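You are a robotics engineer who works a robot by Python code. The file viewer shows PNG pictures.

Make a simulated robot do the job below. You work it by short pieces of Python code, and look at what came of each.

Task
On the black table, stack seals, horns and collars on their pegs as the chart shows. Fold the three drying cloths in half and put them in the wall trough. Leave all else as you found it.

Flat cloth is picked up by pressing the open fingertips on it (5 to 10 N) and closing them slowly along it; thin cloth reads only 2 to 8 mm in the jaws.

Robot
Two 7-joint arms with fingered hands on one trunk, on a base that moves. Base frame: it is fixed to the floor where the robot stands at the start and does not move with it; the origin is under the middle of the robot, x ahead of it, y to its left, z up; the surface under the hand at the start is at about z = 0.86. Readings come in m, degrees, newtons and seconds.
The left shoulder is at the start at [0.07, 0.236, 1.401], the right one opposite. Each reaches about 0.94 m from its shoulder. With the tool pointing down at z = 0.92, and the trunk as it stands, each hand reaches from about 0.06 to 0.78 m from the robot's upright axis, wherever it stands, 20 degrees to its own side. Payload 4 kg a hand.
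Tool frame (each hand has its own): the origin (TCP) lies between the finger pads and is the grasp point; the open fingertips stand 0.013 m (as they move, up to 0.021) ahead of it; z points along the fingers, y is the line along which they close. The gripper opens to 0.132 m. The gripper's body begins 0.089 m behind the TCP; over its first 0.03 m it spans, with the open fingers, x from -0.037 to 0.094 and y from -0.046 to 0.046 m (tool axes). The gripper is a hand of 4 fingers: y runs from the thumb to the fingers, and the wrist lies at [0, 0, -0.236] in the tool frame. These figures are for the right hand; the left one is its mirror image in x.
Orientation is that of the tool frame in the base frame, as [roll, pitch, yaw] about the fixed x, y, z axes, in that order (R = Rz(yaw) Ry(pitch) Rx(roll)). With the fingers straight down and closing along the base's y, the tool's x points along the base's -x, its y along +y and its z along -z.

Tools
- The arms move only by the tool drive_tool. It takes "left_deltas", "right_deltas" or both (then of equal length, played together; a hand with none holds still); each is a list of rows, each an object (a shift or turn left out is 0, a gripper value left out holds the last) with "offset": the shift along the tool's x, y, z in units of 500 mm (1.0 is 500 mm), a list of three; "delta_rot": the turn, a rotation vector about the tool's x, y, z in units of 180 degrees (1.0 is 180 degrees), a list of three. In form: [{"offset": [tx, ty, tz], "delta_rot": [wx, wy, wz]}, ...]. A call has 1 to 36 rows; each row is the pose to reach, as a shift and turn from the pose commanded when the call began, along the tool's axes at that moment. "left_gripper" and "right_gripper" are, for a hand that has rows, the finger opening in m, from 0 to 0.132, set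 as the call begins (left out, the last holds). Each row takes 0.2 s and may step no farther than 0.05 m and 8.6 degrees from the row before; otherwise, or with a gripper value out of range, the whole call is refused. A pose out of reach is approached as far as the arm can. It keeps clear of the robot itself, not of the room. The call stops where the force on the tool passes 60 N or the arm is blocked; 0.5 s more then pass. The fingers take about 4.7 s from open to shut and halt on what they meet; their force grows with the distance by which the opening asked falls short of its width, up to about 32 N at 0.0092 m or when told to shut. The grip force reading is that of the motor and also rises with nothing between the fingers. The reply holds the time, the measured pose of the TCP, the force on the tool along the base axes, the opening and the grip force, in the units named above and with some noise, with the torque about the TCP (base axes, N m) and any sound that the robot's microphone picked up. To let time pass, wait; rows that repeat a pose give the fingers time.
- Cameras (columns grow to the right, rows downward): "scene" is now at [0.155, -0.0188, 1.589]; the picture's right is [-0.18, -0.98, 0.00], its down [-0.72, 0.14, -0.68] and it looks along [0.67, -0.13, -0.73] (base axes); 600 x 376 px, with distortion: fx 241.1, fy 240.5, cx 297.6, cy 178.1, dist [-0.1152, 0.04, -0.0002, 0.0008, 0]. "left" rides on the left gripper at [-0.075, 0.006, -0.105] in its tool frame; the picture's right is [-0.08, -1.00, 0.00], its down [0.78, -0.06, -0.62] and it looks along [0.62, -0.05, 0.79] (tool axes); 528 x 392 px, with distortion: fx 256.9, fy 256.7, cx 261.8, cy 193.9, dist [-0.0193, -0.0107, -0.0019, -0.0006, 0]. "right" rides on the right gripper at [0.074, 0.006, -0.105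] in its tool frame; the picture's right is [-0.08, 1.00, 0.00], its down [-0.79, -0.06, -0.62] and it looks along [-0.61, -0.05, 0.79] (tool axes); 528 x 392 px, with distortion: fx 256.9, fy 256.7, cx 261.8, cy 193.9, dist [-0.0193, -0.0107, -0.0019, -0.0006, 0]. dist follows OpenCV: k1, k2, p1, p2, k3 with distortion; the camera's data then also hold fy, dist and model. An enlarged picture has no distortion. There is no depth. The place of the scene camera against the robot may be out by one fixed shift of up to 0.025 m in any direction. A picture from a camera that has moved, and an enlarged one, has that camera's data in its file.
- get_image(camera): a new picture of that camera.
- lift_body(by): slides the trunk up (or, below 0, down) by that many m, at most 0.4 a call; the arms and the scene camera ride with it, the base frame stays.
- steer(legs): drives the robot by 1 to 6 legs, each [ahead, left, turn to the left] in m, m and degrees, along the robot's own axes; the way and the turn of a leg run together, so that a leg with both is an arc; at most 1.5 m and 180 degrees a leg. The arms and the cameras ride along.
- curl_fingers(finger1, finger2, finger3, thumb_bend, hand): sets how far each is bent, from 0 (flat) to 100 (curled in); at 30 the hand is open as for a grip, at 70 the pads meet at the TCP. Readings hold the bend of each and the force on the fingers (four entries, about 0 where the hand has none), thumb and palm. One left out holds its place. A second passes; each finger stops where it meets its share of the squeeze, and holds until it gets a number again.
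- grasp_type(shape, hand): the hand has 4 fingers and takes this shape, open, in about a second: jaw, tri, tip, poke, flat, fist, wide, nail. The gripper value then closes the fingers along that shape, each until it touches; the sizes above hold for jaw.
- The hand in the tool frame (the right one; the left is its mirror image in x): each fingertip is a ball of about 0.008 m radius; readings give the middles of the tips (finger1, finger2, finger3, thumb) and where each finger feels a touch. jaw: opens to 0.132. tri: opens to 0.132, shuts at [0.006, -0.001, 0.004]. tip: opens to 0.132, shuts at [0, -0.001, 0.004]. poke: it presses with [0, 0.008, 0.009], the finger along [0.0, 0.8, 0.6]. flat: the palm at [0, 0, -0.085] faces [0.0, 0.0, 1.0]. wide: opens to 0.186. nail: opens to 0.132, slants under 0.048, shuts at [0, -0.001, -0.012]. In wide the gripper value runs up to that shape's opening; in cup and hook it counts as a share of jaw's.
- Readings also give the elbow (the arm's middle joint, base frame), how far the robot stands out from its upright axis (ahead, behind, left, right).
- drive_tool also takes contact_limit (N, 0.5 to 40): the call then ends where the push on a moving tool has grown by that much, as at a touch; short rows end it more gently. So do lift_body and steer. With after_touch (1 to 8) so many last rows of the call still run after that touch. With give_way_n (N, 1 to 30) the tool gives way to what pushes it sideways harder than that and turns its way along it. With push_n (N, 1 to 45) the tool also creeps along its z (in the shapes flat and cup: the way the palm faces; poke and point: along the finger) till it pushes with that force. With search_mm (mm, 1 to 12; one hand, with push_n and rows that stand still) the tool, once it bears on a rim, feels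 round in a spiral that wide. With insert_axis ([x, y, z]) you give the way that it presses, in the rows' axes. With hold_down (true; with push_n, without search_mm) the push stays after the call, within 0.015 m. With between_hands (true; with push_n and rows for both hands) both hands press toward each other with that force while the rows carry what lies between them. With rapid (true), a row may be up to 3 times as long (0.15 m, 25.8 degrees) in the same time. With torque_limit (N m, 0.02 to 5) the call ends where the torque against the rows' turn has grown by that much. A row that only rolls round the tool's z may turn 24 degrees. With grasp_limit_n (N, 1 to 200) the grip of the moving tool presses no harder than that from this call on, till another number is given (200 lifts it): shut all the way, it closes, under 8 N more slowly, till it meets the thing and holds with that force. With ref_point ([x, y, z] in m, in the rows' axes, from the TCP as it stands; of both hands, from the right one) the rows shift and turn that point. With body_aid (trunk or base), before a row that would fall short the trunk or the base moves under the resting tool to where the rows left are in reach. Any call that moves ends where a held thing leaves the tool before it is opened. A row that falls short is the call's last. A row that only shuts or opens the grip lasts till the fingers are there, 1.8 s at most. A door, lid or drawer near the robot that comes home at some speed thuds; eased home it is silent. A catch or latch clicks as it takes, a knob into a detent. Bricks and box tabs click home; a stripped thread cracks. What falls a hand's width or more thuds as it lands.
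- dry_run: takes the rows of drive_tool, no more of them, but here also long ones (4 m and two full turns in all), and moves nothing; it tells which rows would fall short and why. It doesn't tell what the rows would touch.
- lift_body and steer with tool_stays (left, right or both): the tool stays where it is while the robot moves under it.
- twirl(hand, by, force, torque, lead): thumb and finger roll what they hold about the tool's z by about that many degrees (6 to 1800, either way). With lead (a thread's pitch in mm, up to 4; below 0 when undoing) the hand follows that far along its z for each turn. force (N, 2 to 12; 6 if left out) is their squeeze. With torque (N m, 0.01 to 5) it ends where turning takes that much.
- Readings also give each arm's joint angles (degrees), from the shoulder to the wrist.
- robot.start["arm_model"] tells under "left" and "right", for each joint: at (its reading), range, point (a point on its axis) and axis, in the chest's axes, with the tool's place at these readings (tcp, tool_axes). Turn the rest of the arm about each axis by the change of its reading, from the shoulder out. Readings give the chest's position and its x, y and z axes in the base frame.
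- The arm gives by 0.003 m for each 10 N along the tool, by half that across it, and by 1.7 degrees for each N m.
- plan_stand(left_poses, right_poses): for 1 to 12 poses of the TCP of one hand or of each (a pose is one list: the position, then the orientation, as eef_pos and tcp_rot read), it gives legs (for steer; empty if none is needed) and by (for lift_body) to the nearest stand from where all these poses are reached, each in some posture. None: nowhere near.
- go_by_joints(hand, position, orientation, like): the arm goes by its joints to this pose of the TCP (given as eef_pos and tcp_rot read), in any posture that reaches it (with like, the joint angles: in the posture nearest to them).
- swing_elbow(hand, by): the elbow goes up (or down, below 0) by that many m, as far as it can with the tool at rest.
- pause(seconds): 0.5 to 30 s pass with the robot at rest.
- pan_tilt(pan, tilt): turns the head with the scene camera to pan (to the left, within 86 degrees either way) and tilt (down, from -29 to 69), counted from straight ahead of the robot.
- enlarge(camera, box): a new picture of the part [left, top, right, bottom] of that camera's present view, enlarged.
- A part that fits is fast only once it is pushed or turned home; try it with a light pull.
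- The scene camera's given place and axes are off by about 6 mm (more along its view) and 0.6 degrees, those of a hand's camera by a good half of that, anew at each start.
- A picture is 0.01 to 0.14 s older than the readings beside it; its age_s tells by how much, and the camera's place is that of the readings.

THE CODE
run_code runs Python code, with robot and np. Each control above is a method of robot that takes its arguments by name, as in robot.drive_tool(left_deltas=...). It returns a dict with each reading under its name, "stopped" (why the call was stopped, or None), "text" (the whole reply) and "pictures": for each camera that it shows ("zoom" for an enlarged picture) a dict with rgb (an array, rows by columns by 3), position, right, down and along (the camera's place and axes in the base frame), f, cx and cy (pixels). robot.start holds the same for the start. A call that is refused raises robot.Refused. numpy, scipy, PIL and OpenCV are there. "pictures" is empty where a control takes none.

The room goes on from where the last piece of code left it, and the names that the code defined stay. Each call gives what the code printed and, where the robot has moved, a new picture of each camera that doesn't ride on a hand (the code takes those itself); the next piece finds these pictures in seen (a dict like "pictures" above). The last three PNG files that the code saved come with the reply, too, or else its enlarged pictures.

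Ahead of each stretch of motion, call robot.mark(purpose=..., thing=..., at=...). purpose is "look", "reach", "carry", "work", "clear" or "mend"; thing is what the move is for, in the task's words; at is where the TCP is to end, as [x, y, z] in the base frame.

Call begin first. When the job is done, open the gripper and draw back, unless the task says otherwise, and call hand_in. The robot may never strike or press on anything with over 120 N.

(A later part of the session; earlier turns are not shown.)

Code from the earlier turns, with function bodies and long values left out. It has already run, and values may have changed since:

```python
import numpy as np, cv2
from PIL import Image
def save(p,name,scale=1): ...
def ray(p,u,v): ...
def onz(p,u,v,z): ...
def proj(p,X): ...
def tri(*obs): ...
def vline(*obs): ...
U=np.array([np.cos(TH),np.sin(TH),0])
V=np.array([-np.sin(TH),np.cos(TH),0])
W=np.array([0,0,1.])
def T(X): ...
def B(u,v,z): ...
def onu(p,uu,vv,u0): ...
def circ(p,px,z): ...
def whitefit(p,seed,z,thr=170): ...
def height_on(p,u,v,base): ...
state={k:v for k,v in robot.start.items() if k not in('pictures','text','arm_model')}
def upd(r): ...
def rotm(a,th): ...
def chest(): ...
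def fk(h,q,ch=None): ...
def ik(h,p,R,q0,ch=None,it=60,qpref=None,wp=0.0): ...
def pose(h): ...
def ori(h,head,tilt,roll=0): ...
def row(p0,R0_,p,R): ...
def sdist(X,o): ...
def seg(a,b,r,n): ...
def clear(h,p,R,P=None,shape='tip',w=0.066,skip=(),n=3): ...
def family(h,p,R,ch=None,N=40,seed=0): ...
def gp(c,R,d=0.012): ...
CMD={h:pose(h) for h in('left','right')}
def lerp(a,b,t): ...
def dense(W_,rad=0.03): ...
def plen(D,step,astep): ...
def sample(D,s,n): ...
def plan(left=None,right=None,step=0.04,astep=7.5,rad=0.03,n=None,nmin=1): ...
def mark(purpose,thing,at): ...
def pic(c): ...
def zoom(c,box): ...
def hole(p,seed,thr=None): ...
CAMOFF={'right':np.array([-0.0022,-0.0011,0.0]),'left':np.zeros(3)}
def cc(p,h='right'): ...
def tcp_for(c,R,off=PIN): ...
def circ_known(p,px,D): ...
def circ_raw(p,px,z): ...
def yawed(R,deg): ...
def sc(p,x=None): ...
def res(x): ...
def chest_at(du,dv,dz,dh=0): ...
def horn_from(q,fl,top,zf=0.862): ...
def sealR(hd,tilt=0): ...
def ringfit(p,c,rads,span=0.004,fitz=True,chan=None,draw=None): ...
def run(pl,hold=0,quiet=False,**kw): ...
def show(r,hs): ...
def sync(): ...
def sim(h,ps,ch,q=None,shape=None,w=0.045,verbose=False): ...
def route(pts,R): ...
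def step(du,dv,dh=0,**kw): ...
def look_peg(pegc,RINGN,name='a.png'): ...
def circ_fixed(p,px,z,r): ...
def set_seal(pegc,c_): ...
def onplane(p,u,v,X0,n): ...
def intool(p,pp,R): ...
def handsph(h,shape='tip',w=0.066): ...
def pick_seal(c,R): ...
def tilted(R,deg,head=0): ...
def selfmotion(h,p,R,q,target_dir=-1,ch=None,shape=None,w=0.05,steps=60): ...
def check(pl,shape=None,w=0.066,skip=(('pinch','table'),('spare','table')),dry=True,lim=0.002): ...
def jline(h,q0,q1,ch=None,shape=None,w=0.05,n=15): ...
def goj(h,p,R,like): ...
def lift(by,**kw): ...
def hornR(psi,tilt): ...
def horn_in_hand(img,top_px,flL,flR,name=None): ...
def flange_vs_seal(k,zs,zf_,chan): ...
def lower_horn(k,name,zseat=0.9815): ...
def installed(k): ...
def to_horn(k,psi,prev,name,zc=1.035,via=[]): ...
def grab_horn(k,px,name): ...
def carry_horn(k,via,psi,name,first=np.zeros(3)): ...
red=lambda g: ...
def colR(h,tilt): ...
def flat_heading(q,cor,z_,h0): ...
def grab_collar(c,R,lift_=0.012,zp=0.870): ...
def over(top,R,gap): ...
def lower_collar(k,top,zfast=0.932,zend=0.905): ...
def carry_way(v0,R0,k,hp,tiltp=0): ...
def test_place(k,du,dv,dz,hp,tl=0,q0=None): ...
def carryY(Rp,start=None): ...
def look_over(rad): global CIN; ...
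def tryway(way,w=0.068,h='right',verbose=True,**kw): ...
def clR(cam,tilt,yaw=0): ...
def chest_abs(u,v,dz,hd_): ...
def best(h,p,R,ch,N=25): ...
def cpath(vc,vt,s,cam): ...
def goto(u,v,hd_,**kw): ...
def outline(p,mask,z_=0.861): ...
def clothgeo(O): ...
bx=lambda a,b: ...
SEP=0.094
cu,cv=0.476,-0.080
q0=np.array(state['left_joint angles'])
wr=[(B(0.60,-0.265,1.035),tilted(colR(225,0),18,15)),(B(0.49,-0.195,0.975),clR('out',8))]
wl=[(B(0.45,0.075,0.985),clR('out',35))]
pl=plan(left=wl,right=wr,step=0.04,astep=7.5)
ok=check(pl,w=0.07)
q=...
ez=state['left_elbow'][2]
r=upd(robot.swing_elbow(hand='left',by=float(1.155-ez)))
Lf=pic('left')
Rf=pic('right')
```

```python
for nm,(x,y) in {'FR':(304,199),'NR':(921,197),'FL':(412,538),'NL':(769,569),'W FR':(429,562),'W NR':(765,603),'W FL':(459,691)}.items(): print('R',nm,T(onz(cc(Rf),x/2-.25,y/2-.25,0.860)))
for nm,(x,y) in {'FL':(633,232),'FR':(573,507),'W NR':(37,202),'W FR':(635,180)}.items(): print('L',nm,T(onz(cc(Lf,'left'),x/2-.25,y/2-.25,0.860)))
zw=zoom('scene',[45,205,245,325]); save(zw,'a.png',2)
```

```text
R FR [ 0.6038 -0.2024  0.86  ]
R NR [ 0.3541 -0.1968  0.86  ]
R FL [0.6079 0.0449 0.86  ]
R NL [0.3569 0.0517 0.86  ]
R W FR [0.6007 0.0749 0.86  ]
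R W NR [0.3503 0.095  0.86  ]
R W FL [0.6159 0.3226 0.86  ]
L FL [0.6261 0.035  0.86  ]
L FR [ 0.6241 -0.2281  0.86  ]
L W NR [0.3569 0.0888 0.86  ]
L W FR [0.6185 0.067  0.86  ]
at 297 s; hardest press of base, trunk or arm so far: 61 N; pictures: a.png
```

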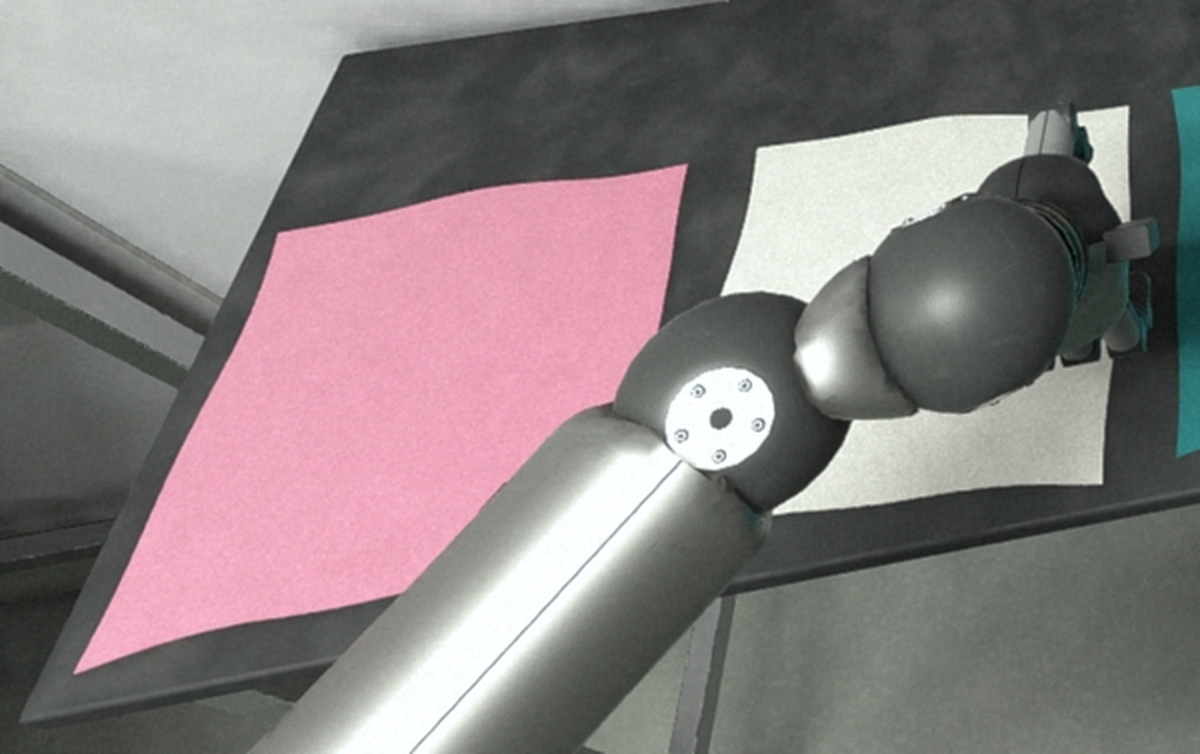

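```python
RO=clR('out',0)
pR=B(0.480,-0.077-SEP,0.873); pL=B(0.482,-0.077+SEP,0.873)
pl=plan(left=[(pL+W*0.035-U*0.003+V*0.005,clR('out',4)),(pL+W*0.016,RO)],right=[(pR+W*0.035-V*0.003,clR('out',1)),(pR+W*0.016,RO)],step=0.03,astep=6)
assert check(pl,w=0.06)
r=run(pl,hold=3,right_gripper=0.06)
Lf=pic('left'); save(Lf,'a.png',2); Rf=pic('right'); save(Rf,'b.png',2)
```

```text
left 8 rows; ikerr 0.000 q [  28.   -6.  -12.   61.  -45.  -89. -122.] margins [ 78.  17. 111.  36.  36.  25.  50.] elbow [0.1687 0.1481 1.1624] [(0.063, 7, 'fore', 'tfloor'), (0.063, 7, 'fore', 'tlip'), (0.063, 7, 'wrist', 'tfloor'), (0.063, 7, 'wrist', 'tlip'), (0.086, 7, 'body', 'tfloor')]
right 8 rows; ikerr 0.000 q [  25.   -3.   -5.   66.  -45.  -91. -129.] margins [ 87.  15. 142.  60.  33.  13.  39.] elbow [ 0.1512 -0.2602  1.1505] [(0.065, 5, 'fore', 'tR'), (0.065, 5, 'fore', 'tfloor'), (0.065, 5, 'fore', 'tlip'), (0.065, 5, 'wrist', 'tR'), (0.065, 5, 'wrist', 'tfloor')]
['every row is in reach']
left T [0.4811 0.0167 0.8889] err [-0.0009 -0.0003 -0.0001] ang 0.2 F [-0.2, 0.1, 0.1] w 0.0598 ff [0.0, 0.0, 0.1, 0.0, 0.1] touch None q [27.0, -5.7, -11.6, 62.4, -46.4, -89.8, -120.8] elb [0.1641 0.1467 1.1589]
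right T [ 0.4797 -0.1705  0.8892] err [-0.0003  0.0005  0.0002] ang 0.4 F [0.1, -0.1, -0.3] w 0.0605 ff [0.0, 0.0, 0.0, 0.0, 0.0] touch None q [23.5, -3.5, -4.7, 68.1, -46.3, -91.8, -127.9] elb [ 0.1468 -0.2601  1.1469]
  t 300.0 stopped None {'hardest press of base, trunk or arm so far': '61 N', 'stops so far': 1} chest z 1.4523
at 300 s; hardest press of base, trunk or arm so far: 61 N; pictures: scene, a.png, b.png
```

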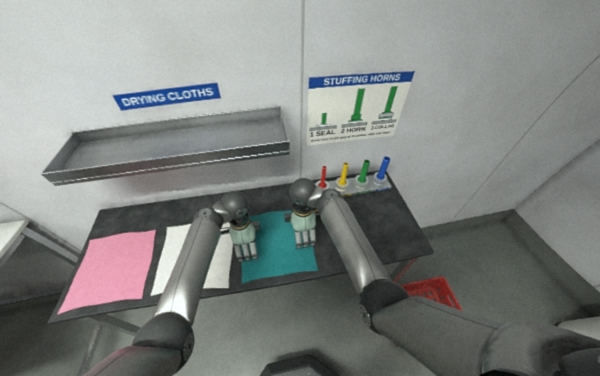

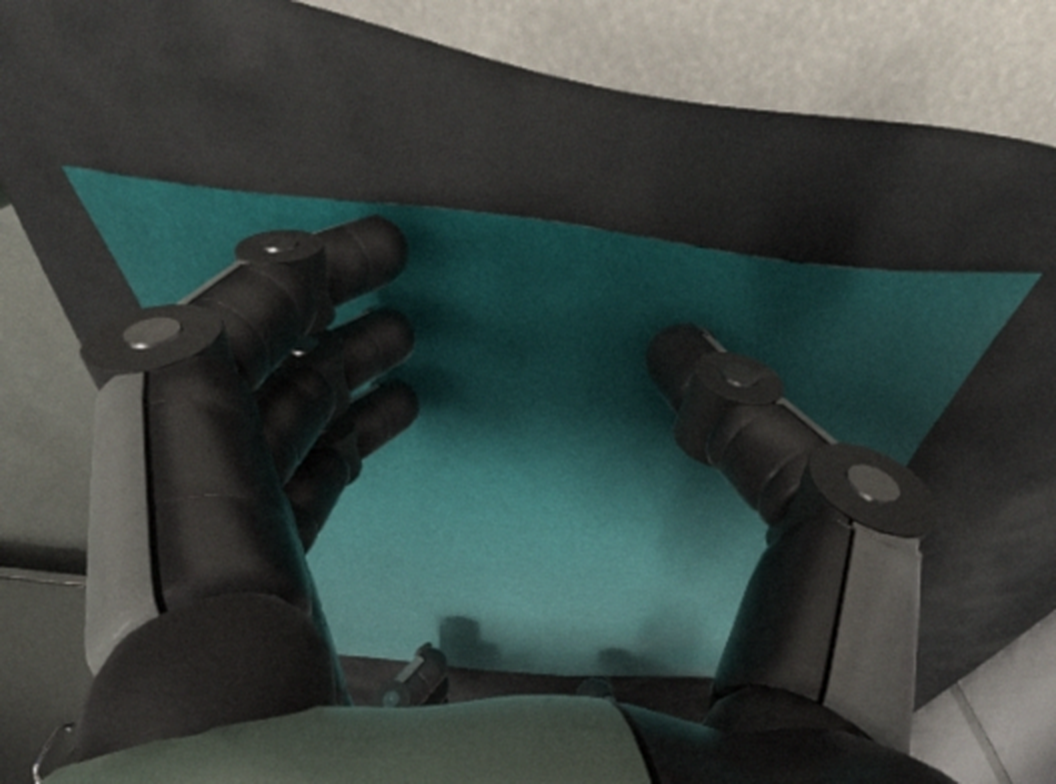

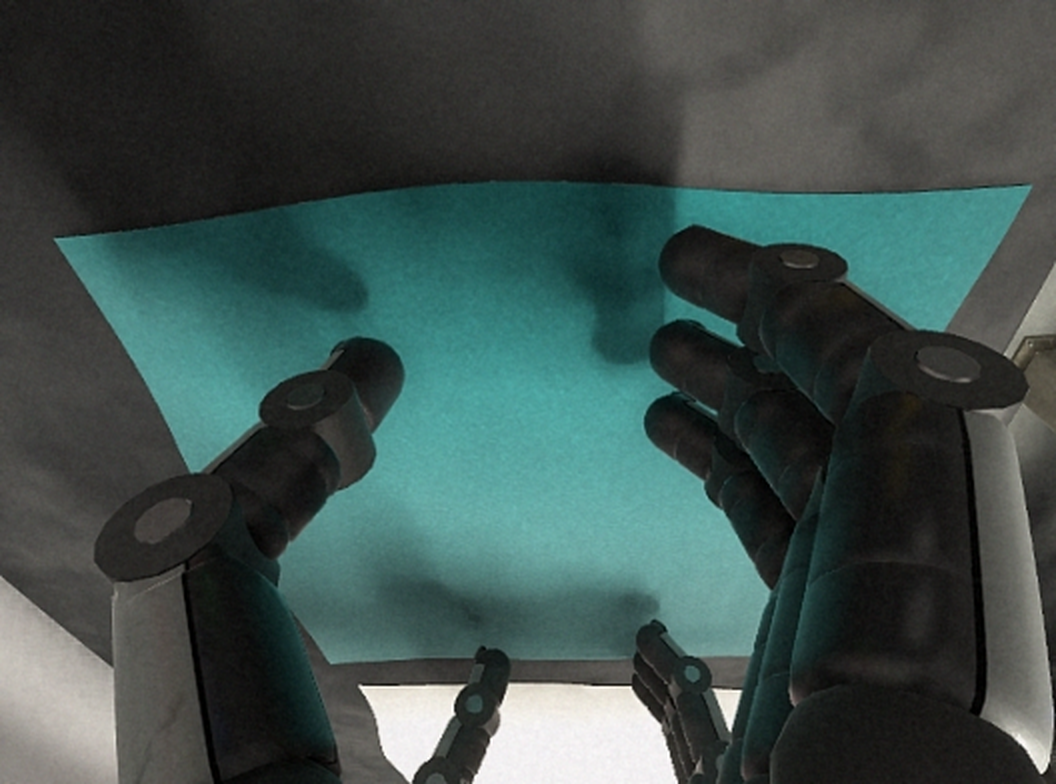

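```python
def tips(h):
    p,R=pose(h); return np.array(state[h+'_fingertips'])@R.T+p
def overlay(pc,pts,name,rad=0.008,s=2):
    im=cv2.resize(pc['rgb'],None,fx=s,fy=s,interpolation=cv2.INTER_CUBIC)
    for X in pts:
        x=proj(pc,X[None])[0]; d=(X-pc['position'])@np.array(pc['along'])
        if d>0 and abs(x).max()<3000: cv2.circle(im,(int(round(s*x[0]+.5)),int(round(s*x[1]+.5))),int(round(s*pc['f']*rad/d)),(255,0,255),1)
    Image.fromarray(im).save(name)
allt=np.vstack([tips('left'),tips('right')])
overlay(cc(Lf,'left'),allt,'a.png'); overlay(cc(Rf),allt,'b.png')
for nm,(x,y) in {'FR':(54,239),'NR':(1032,184),'FL':(331,663)}.items(): print('R',nm,T(onz(cc(Rf),x/2-.25,y/2-.25,0.860)))
for nm,(x,y) in {'NL':(63,166),'FL':(1042,274)}.items(): print('L',nm,T(onz(cc(Lf,'left'),x/2-.25,y/2-.25,0.860)))
print(CAMOFF)
```

```text
R FR [ 0.6028 -0.2027  0.86  ]
R NR [ 0.3544 -0.1975  0.86  ]
R FL [0.6066 0.0425 0.86  ]
L NL [0.3626 0.0493 0.86  ]
L FL [0.6312 0.0402 0.86  ]
{'right': array([-0.0016, -0.0033,  0.0068]), 'left': array([0., 0., 0.])}
at 300 s; hardest press of base, trunk or arm so far: 61 N; pictures: a.png, b.png
```

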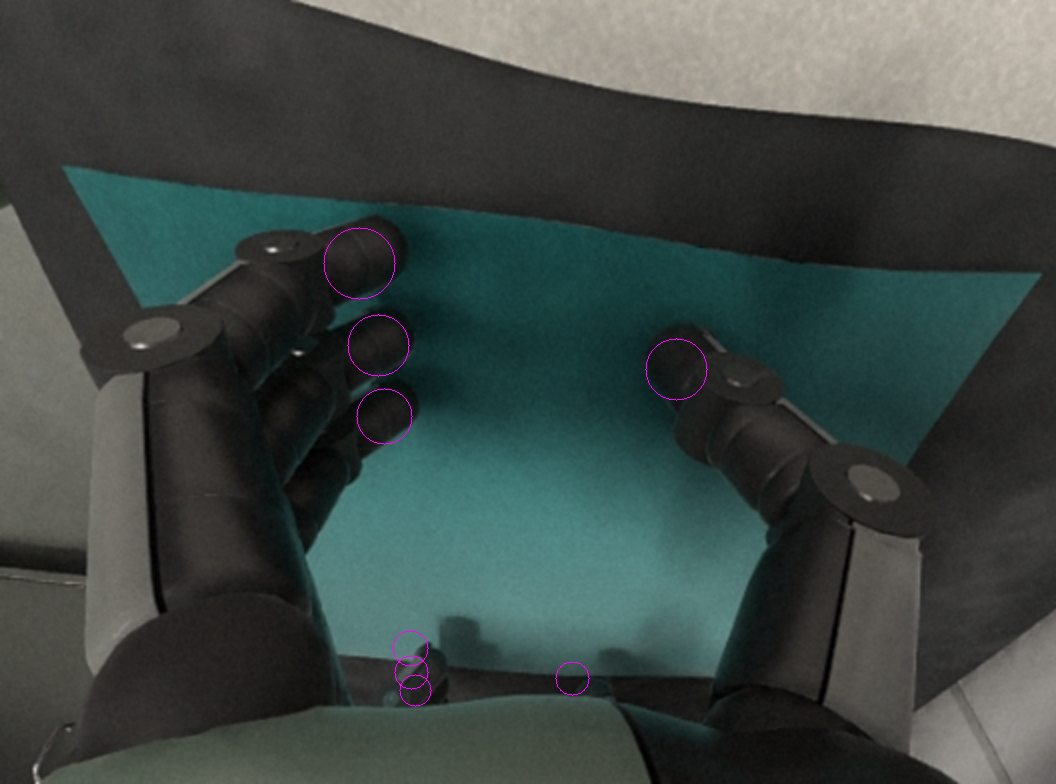

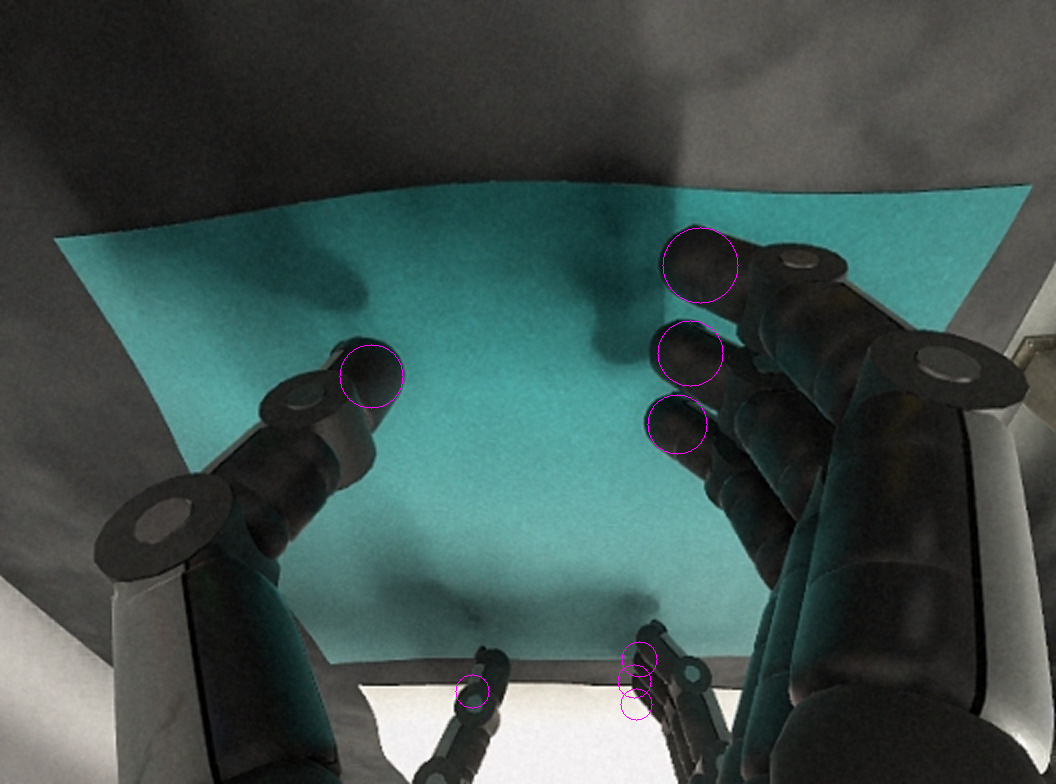

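```python
LOFF=U*0.011+W*0.009
pR=B(0.480,-0.171,0.873); pL=B(0.4815,0.017,0.873)+LOFF
mark('reach','teal drying cloth',pR)
pl={'left':[(pL+W*0.005,RO),(pL+W*0.003,RO)],'right':[(pR+W*0.007,RO),(pR+W*0.003,RO)]}
r=run(pl,quiet=True)
r=run({h:[CMD[h]]*6 for h in('left','right')},push_n=7)
print(r['text'])
Lf=pic('left'); save(Lf,'a.png',2); Rf=pic('right'); save(Rf,'b.png',2)
```

```text
left T [0.4933 0.0183 0.8823] err [ 0.0002 -0.0001 -0.002 ] ang 0.1 F [0.1, 0.5, 7.0] w 0.0593 ff [0.0, 0.0, 0.1, 0.0, 0.5] touch [None, None, None, [-0.0001, -0.044, 0.0134]] q [30.1, -4.8, -13.7, 57.1, -44.5, -86.3, -121.4] elb [0.1804 0.1513 1.1691]
right T [ 0.4809 -0.171   0.8725] err [ 0.0011  0.0001 -0.0042] ang 0.3 F [-1.0, 0.6, 7.3] w 0.0607 ff [0.1, 0.1, 0.1, 0.0, 0.0] touch None q [25.2, -2.1, -7.0, 63.1, -45.1, -88.4, -128.1] elb [ 0.155 -0.267  1.152]
  t 302.6 stopped None {'hardest press of base, trunk or arm so far': '61 N', 'stops so far': 1} chest z 1.4524
clock: 302.6
left_eef_pos: [0.49, -0.0596, 0.8823]
left_tcp_rot: [180.0, 0.2, -99.2]
left_force: [0.1, 0.5, 7.0]
left_mean force: [-0.1, 1.25, 6.2]
left_moment: [0.07, 0.1, -0.01]
left_gripper_width: 0.0593
left_finger_force: 0.1
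left_shape: jaw
left_bend: [52.0, 52.0, 52.0, 52.0]
left_finger forces: [0.0, 0.0, 0.1, 0.0, 0.5, 0.1]
left_fingertips: [[-0.0231, 0.0383, 0.0056], [-0.0009, 0.0385, 0.0056], [0.0231, 0.0378, 0.0049], [-0.0003, -0.0392, 0.0032]]
left_touch: [-, -, -, [-0.0001, -0.044, 0.0134]]
left_joint angles: [30.1, -4.8, -13.7, 57.1, -44.5, -86.3, -121.4]
left_elbow: [0.202, 0.121, 1.1691]
right_eef_pos: [0.448, -0.2446, 0.8725]
right_tcp_rot: [179.5, 0.1, -98.8]
right_force: [-1.0, 0.6, 7.3]
right_mean force: [-0.54, 0.27, 5.33]
right_moment: [0.1, 0.33, -0.02]
right_gripper_width: 0.0607
right_finger_force: 0.1
right_shape: jaw
right_bend: [51.0, 52.0, 52.0, 52.0]
right_finger forces: [0.1, 0.1, 0.1, 0.0, 0.0, 0.0]
right_fingertips: [[0.0235, 0.0385, 0.0052], [0.0005, 0.0386, 0.0045], [-0.0229, 0.038, 0.0051], [-0.0003, -0.0394, 0.0042]]
right_joint angles: [25.2, -2.1, -7.0, 63.1, -45.1, -88.4, -128.1]
right_elbow: [0.111, -0.2881, 1.152]
left joints allow a turn about the tool's z of: [150.0, -150.0]
right joints allow a turn about the tool's z of: [200.0, -150.0]
trunk travel left (down, up): [-0.933, 0.007]
robot x, y, heading: [-0.0987, -0.0332, -9.4]
stands out: [0.65, 0.29, 0.3, 0.3]
chest position: [-0.0936, -0.0331, 1.4524]
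chest axes: [[0.9872, -0.1593, -0.002], [0.1593, 0.9872, 0.0], [0.002, -0.0003, 1.0]]
head pan, tilt: [-10.6, 47.1]
hardest press of base, trunk or arm so far: 61 N
stops so far: 1
at 303 s; hardest press of base, trunk or arm so far: 61 N; pictures: scene, a.png, b.png
```

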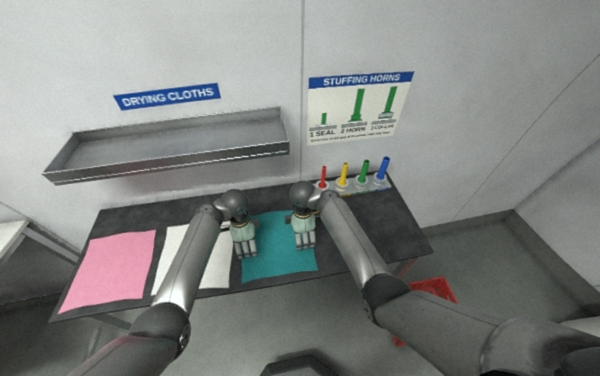

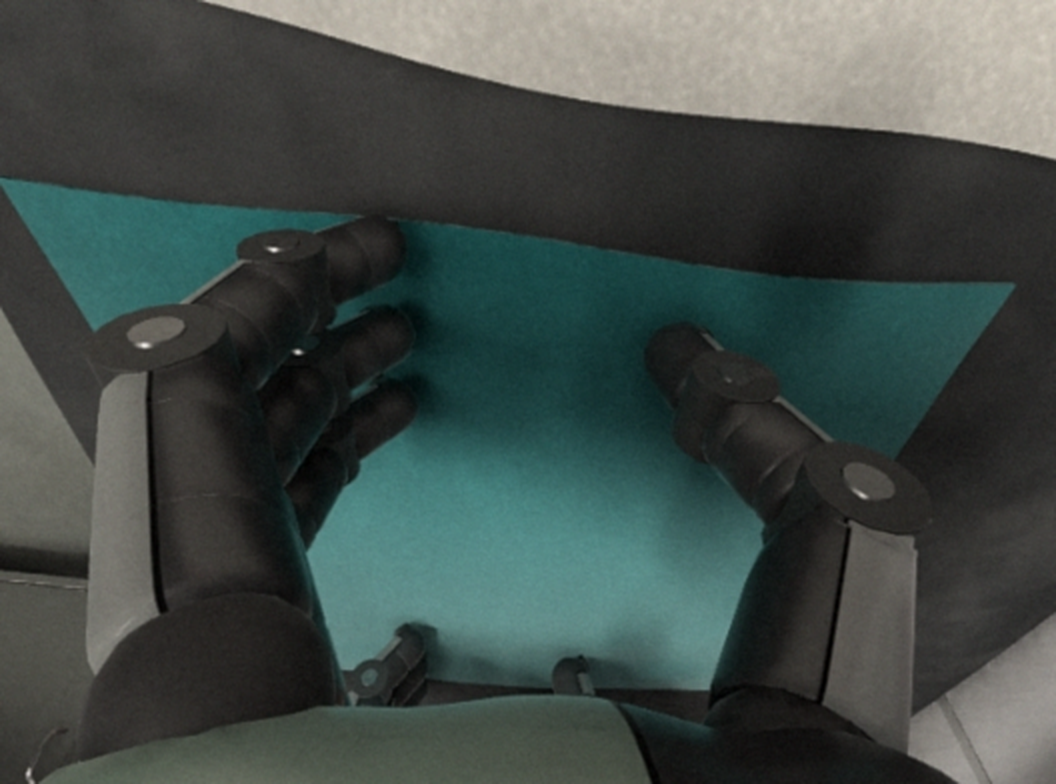

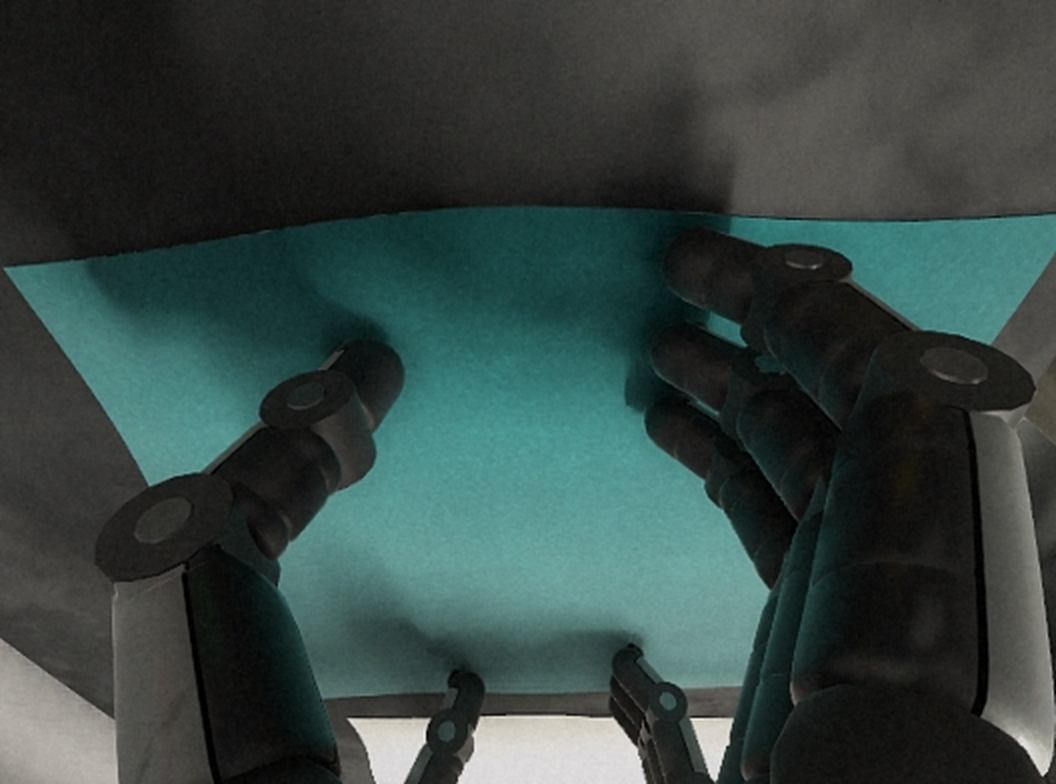

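```python
def bear(h):
    F=np.array(state[h+'_force']); M=np.array(state[h+'_moment']); return round(F[2],1),T(np.array([-M[1],M[0],0])/max(F[2],0.5))[:2]
mark('work','teal drying cloth',pR)
pl={'left':[(CMD['left'][0],clR('out',-0.5))]*4,'right':[(CMD['right'][0],clR('out',-1.5))]*4}
r=run(pl,push_n=7)
print(bear('left'),bear('right'))
```

```text
left T [0.4931 0.0182 0.8822] err [-0.0002 -0.     -0.0001] ang 0.4 F [0.5, 2.2, 5.8] w 0.0598 ff [0.0, 0.1, 0.0, 0.1, 0.9] touch [None, None, None, [-0.003, -0.0439, 0.0144]] q [30.0, -4.9, -13.2, 57.1, -44.6, -86.3, -121.3] elb [0.1794 0.1511 1.169 ]
right T [ 0.481  -0.1708  0.8724] err [ 0.0001  0.0002 -0.0001] ang 0.4 F [-1.1, -1.3, 7.2] w 0.0598 ff [0.0, 0.0, 0.0, 0.1, 0.0] touch None q [25.7, -2.3, -6.9, 62.3, -44.9, -88.9, -128.0] elb [ 0.1578 -0.2655  1.154 ]
  t 303.9 stopped None {'hardest press of base, trunk or arm so far': '61 N', 'stops so far': 1} chest z 1.4524
(np.float64(5.8), array([-0.0093,  0.0142])) (np.float64(7.2), array([-0.0129,  0.0106]))
at 304 s; hardest press of base, trunk or arm so far: 61 N; pictures: scene
```

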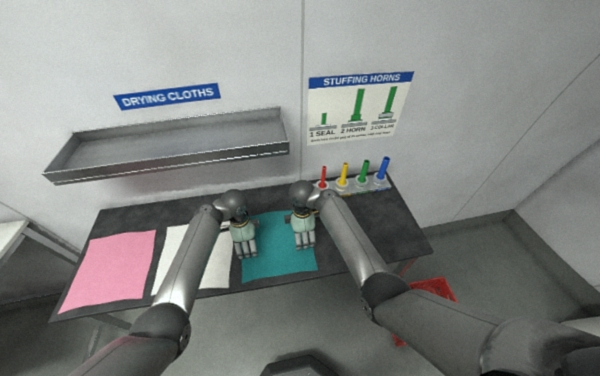

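```python
r=run({h:[CMD[h]]*13 for h in('left','right')},push_n=7,left_gripper=0.0,right_gripper=0.0,grasp_limit_n=200)
print(bear('left'),bear('right'),state['left_finger_force'],state['right_finger_force'])
Lf=pic('left'); save(Lf,'a.png',2); Rf=pic('right'); save(Rf,'b.png',2)
zt=zoom('scene',[215,185,345,300]); save(zt,'c.png',2)
```

```text
left T [0.4941 0.0167 0.8804] err [ 0.0011 -0.0016 -0.0018] ang 0.5 F [0.7, -2.2, 8.7] w 0.0014 ff [0.0, 0.0, 0.0, 0.1, 0.0] touch None q [30.7, -5.1, -13.3, 55.8, -44.4, -86.1, -121.4] elb [0.1826 0.1496 1.1709]
right T [ 0.4816 -0.1708  0.8727] err [ 0.0006 -0.      0.0003] ang 0.4 F [1.3, 1.1, 6.2] w 0.0041 ff [0.0, 0.0, 0.0, 0.0, 0.0] touch None q [25.6, -2.2, -6.9, 62.6, -45.3, -88.7, -127.7] elb [ 0.1578 -0.2665  1.153 ]
  t 311.6 stopped None {'hardest press of base, trunk or arm so far': '61 N', 'stops so far': 1} chest z 1.4525
(np.float64(8.7), array([-0.0231, -0.0013])) (np.float64(6.2), array([-0.0117,  0.0014])) 32.0 32.5
at 312 s; hardest press of base, trunk or arm so far: 61 N; pictures: scene, a.png, b.png, c.png
```

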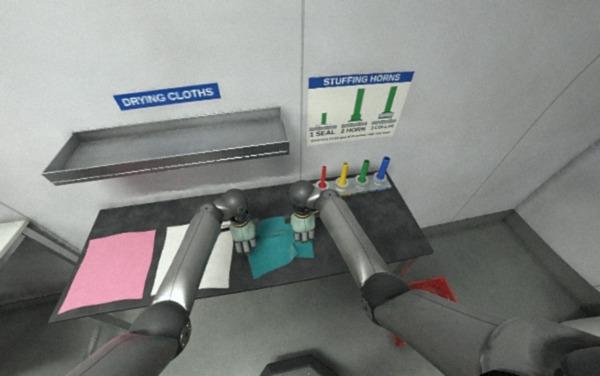

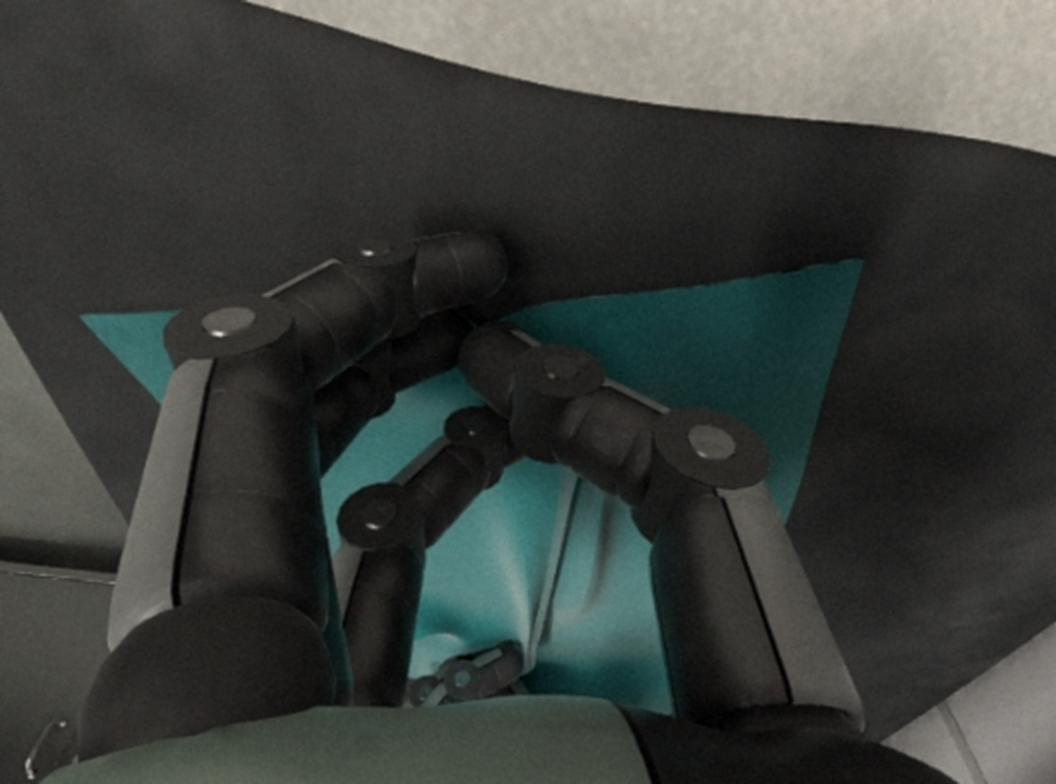

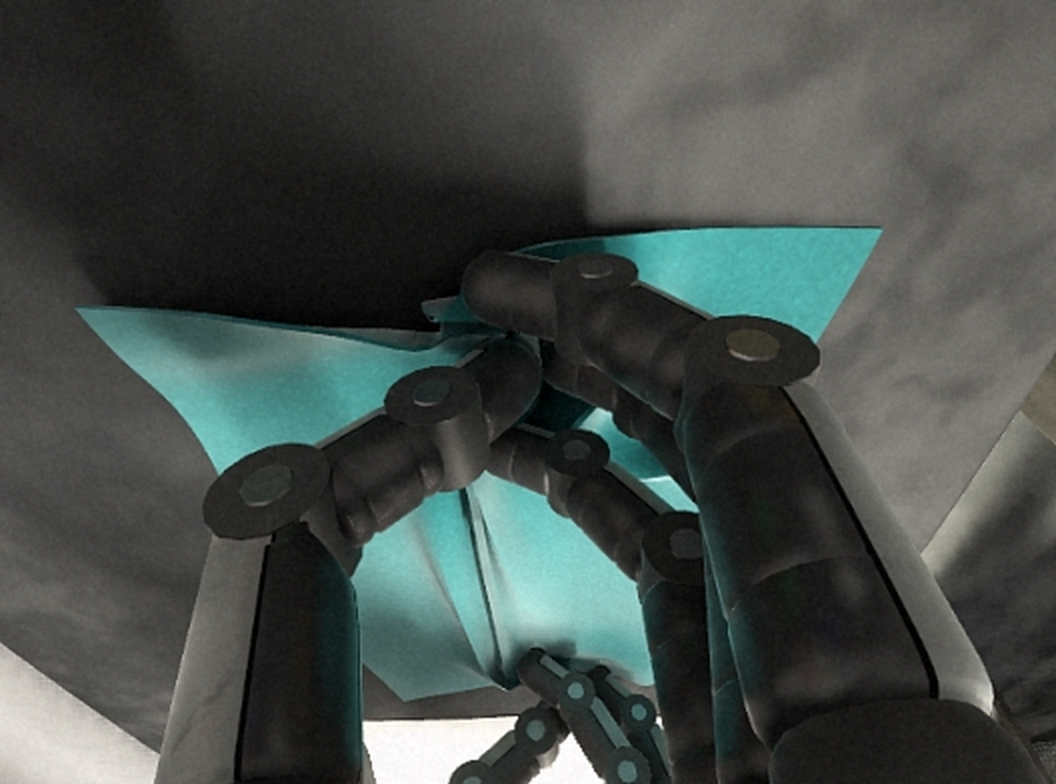

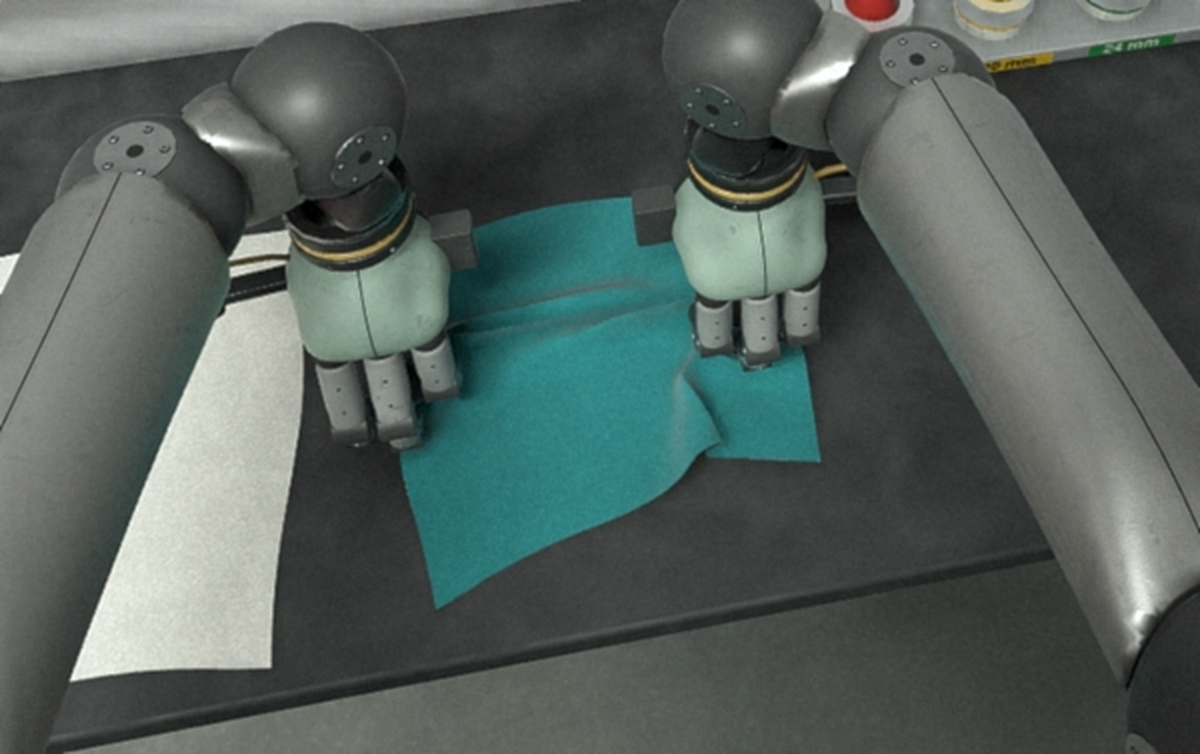

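```python
print(state['left_fingertips'],state['left_bend']); print(state['right_fingertips'],state['right_bend'])
za=zoom('left',[150,90,380,260]); save(za,'a.png',2)
zb=zoom('right',[150,100,380,270]); save(zb,'b.png',2)
zc=zoom('right',[170,260,370,392]); save(zc,'c.png',2)
```

```text
[[-0.0226, 0.0149, 0.0009], [-0.0007, 0.0247, 0.0046], [0.0231, -0.0052, 0.0023], [0.0002, 0.0086, -0.003]] [67.0, 61.0, 75.0, 71.0]
[[0.0232, -0.0046, -0.0003], [-0.0007, 0.0112, 0.0051], [-0.0228, -0.0083, -0.0006], [-0.0003, -0.0058, -0.001]] [76.0, 69.0, 77.0, 68.0]
at 312 s; hardest press of base, trunk or arm so far: 61 N; pictures: a.png, b.png, c.png
```

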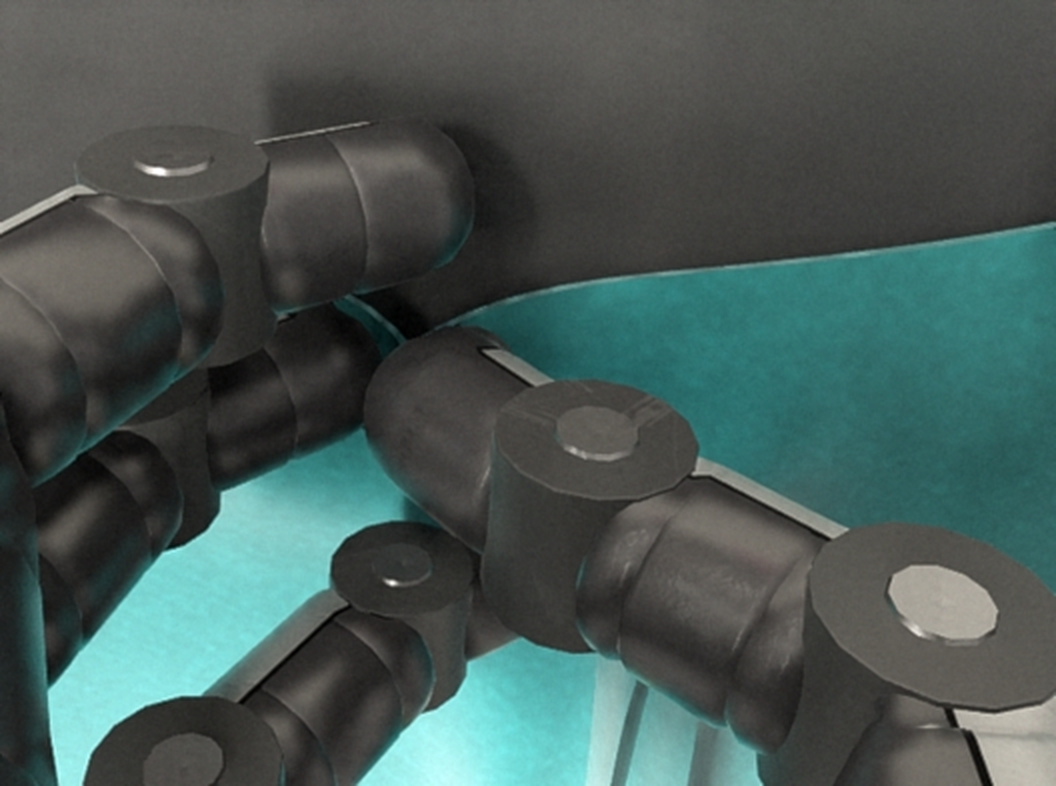

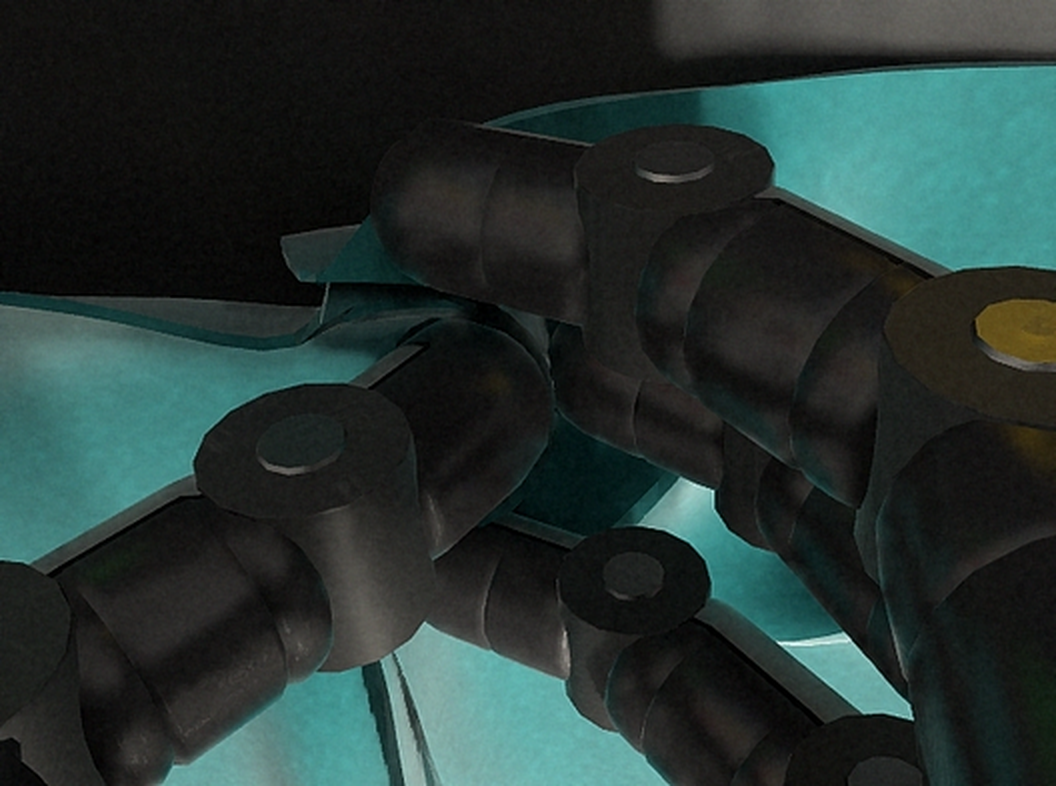

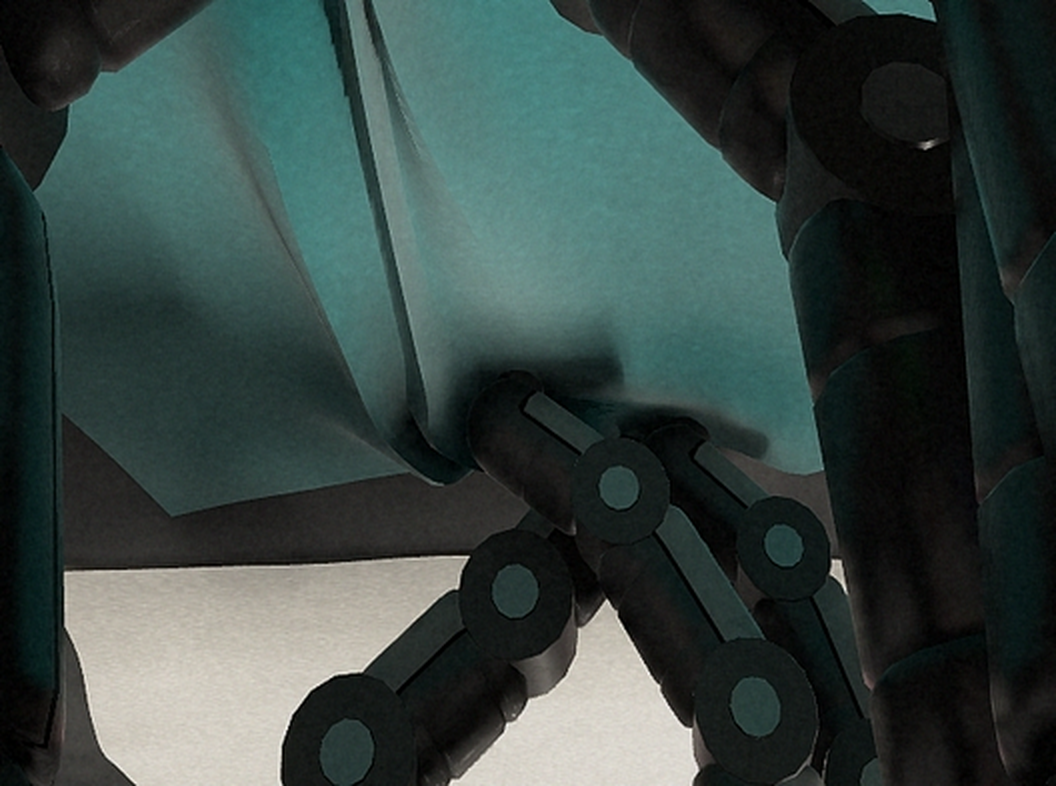

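```python
def cl(p):
    q=cc(p,'left'); q['position']=q['position']-LOFF; return q
print('left cam: NL',T(onz(cl(Lf),40,158,0.86)),'FL',T(onz(cl(Lf),431,129.5,0.86)),'edge@thumb',T(onz(cl(Lf),250,159,0.86)))
print('right cam: FR',T(onz(cc(Rf),38,154,0.86)),'NR',T(onz(cc(Rf),441,114,0.86)),'FL',T(onz(cc(Rf),201,350,0.86)))
for z_ in (0.86,0.87,0.88): print('ridge end',T(onz(cc(zc),441/2,484/2,z_)),T(onz(cc(zc),412/2,410/2,z_)),T(onz(cc(zc),345/2,50/2,z_)))
for z_ in (0.86,0.87,0.88): print('ridge (left cam)',T(onz(cl(Lf),572/2,480/2,z_)),T(onz(cl(Lf),530/2,660/2,z_)))
for nm,(x,y) in {'NL':(437,608),'NR':(820,461),'ridge L':(450,333),'ridge R':(690,298),'ridge2 L':(455,316),'ridge2 R':(630,281)}.items(): print(nm,T(onz(sc(zt),x/2,y/2,0.86 if nm[0]=='N' else 0.87)))
print(T(tips('left')[0]-LOFF),T(tips('left')[1]-LOFF),T(tips('left')[2]-LOFF),T(tips('left')[3]-LOFF))
```

```text
left cam: NL [0.3648 0.0138 0.86  ] FL [0.563  0.0467 0.86  ] edge@thumb [0.4767 0.0226 0.86  ]
right cam: FR [ 0.5907 -0.1914  0.86  ] NR [ 0.4    -0.1954  0.86  ] FL [0.5634 0.0449 0.86  ]
ridge end [0.507  0.0378 0.86  ] [0.5092 0.0056 0.86  ] [ 0.5065 -0.0995  0.86  ]
ridge end [0.5044 0.0124 0.87  ] [ 0.5064 -0.0169  0.87  ] [ 0.504  -0.1125  0.87  ]
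ridge end [ 0.5019 -0.0131  0.88  ] [ 0.5036 -0.0395  0.88  ] [ 0.5015 -0.1255  0.88  ]
ridge (left cam) [ 0.5041 -0.0377  0.86  ] [ 0.502  -0.1729  0.86  ]
ridge (left cam) [ 0.5019 -0.0266  0.87  ] [ 0.5    -0.1502  0.87  ]
ridge (left cam) [ 0.4997 -0.0155  0.88  ] [ 0.498  -0.1274  0.88  ]
NL [0.3553 0.0076 0.86  ]
NR [ 0.3944 -0.1987  0.86  ]
ridge L [ 0.5011 -0.01    0.87  ]
ridge R [ 0.4981 -0.1463  0.87  ]
ridge2 L [ 0.5112 -0.0135  0.87  ]
ridge2 R [ 0.5152 -0.1142  0.87  ]
[0.4682 0.0392 0.8706] [0.4584 0.0173 0.8671] [ 0.4884 -0.0064  0.8691] [0.4746 0.0165 0.8745]
at 312 s; hardest press of base, trunk or arm so far: 61 N; pictures: none, as the robot has not moved
```

```python
mark('mend','teal drying cloth',CMD['left'][0]+V*0.02)
pl_,Rl_=CMD['left']
rows=[(pl_+V*0.02*t,Rl_) for t in (0,0,0,0.1,0.2,0.35,0.5,0.65,0.8,0.9,1,1)]
r=run({'left':rows,'right':[CMD['right']]*12},push_n=5,left_gripper=0.06,right_gripper=0.06)
print(bear('left'),bear('right'))
Lf=pic('left'); save(Lf,'a.png',2); Rf=pic('right'); save(Rf,'b.png',2)
zt=zoom('scene',[215,185,345,300]); save(zt,'c.png',2)
```

```text
left T [0.4933 0.0358 0.882 ] err [-0.0008 -0.0009  0.0016] ang 0.3 F [-0.8, -2.8, 4.0] w 0.0341 ff [0.0, 0.0, 0.0, 0.0, 1.8] touch [None, None, None, [-0.0041, -0.0281, 0.0141]] q [29.4, -4.0, -10.5, 58.2, -46.9, -87.1, -121.6] elb [0.1764 0.1577 1.1661]
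right T [ 0.4808 -0.1711  0.8726] err [-0.0008 -0.0003 -0.0001] ang 0.3 F [0.7, -0.4, 3.4] w 0.0605 ff [0.1, 0.0, 0.0, 0.0, 0.1] touch None q [25.5, -2.3, -6.8, 62.7, -45.3, -88.9, -127.5] elb [ 0.1569 -0.2657  1.153 ]
  t 316.5 stopped None {'hardest press of base, trunk or arm so far': '61 N', 'stops so far': 1} chest z 1.4525
(np.float64(4.0), array([ 0.0028, -0.0173])) (np.float64(3.4), array([-0.0208, -0.0003]))
at 317 s; hardest press of base, trunk or arm so far: 61 N; pictures: scene, a.png, b.png, c.png
```

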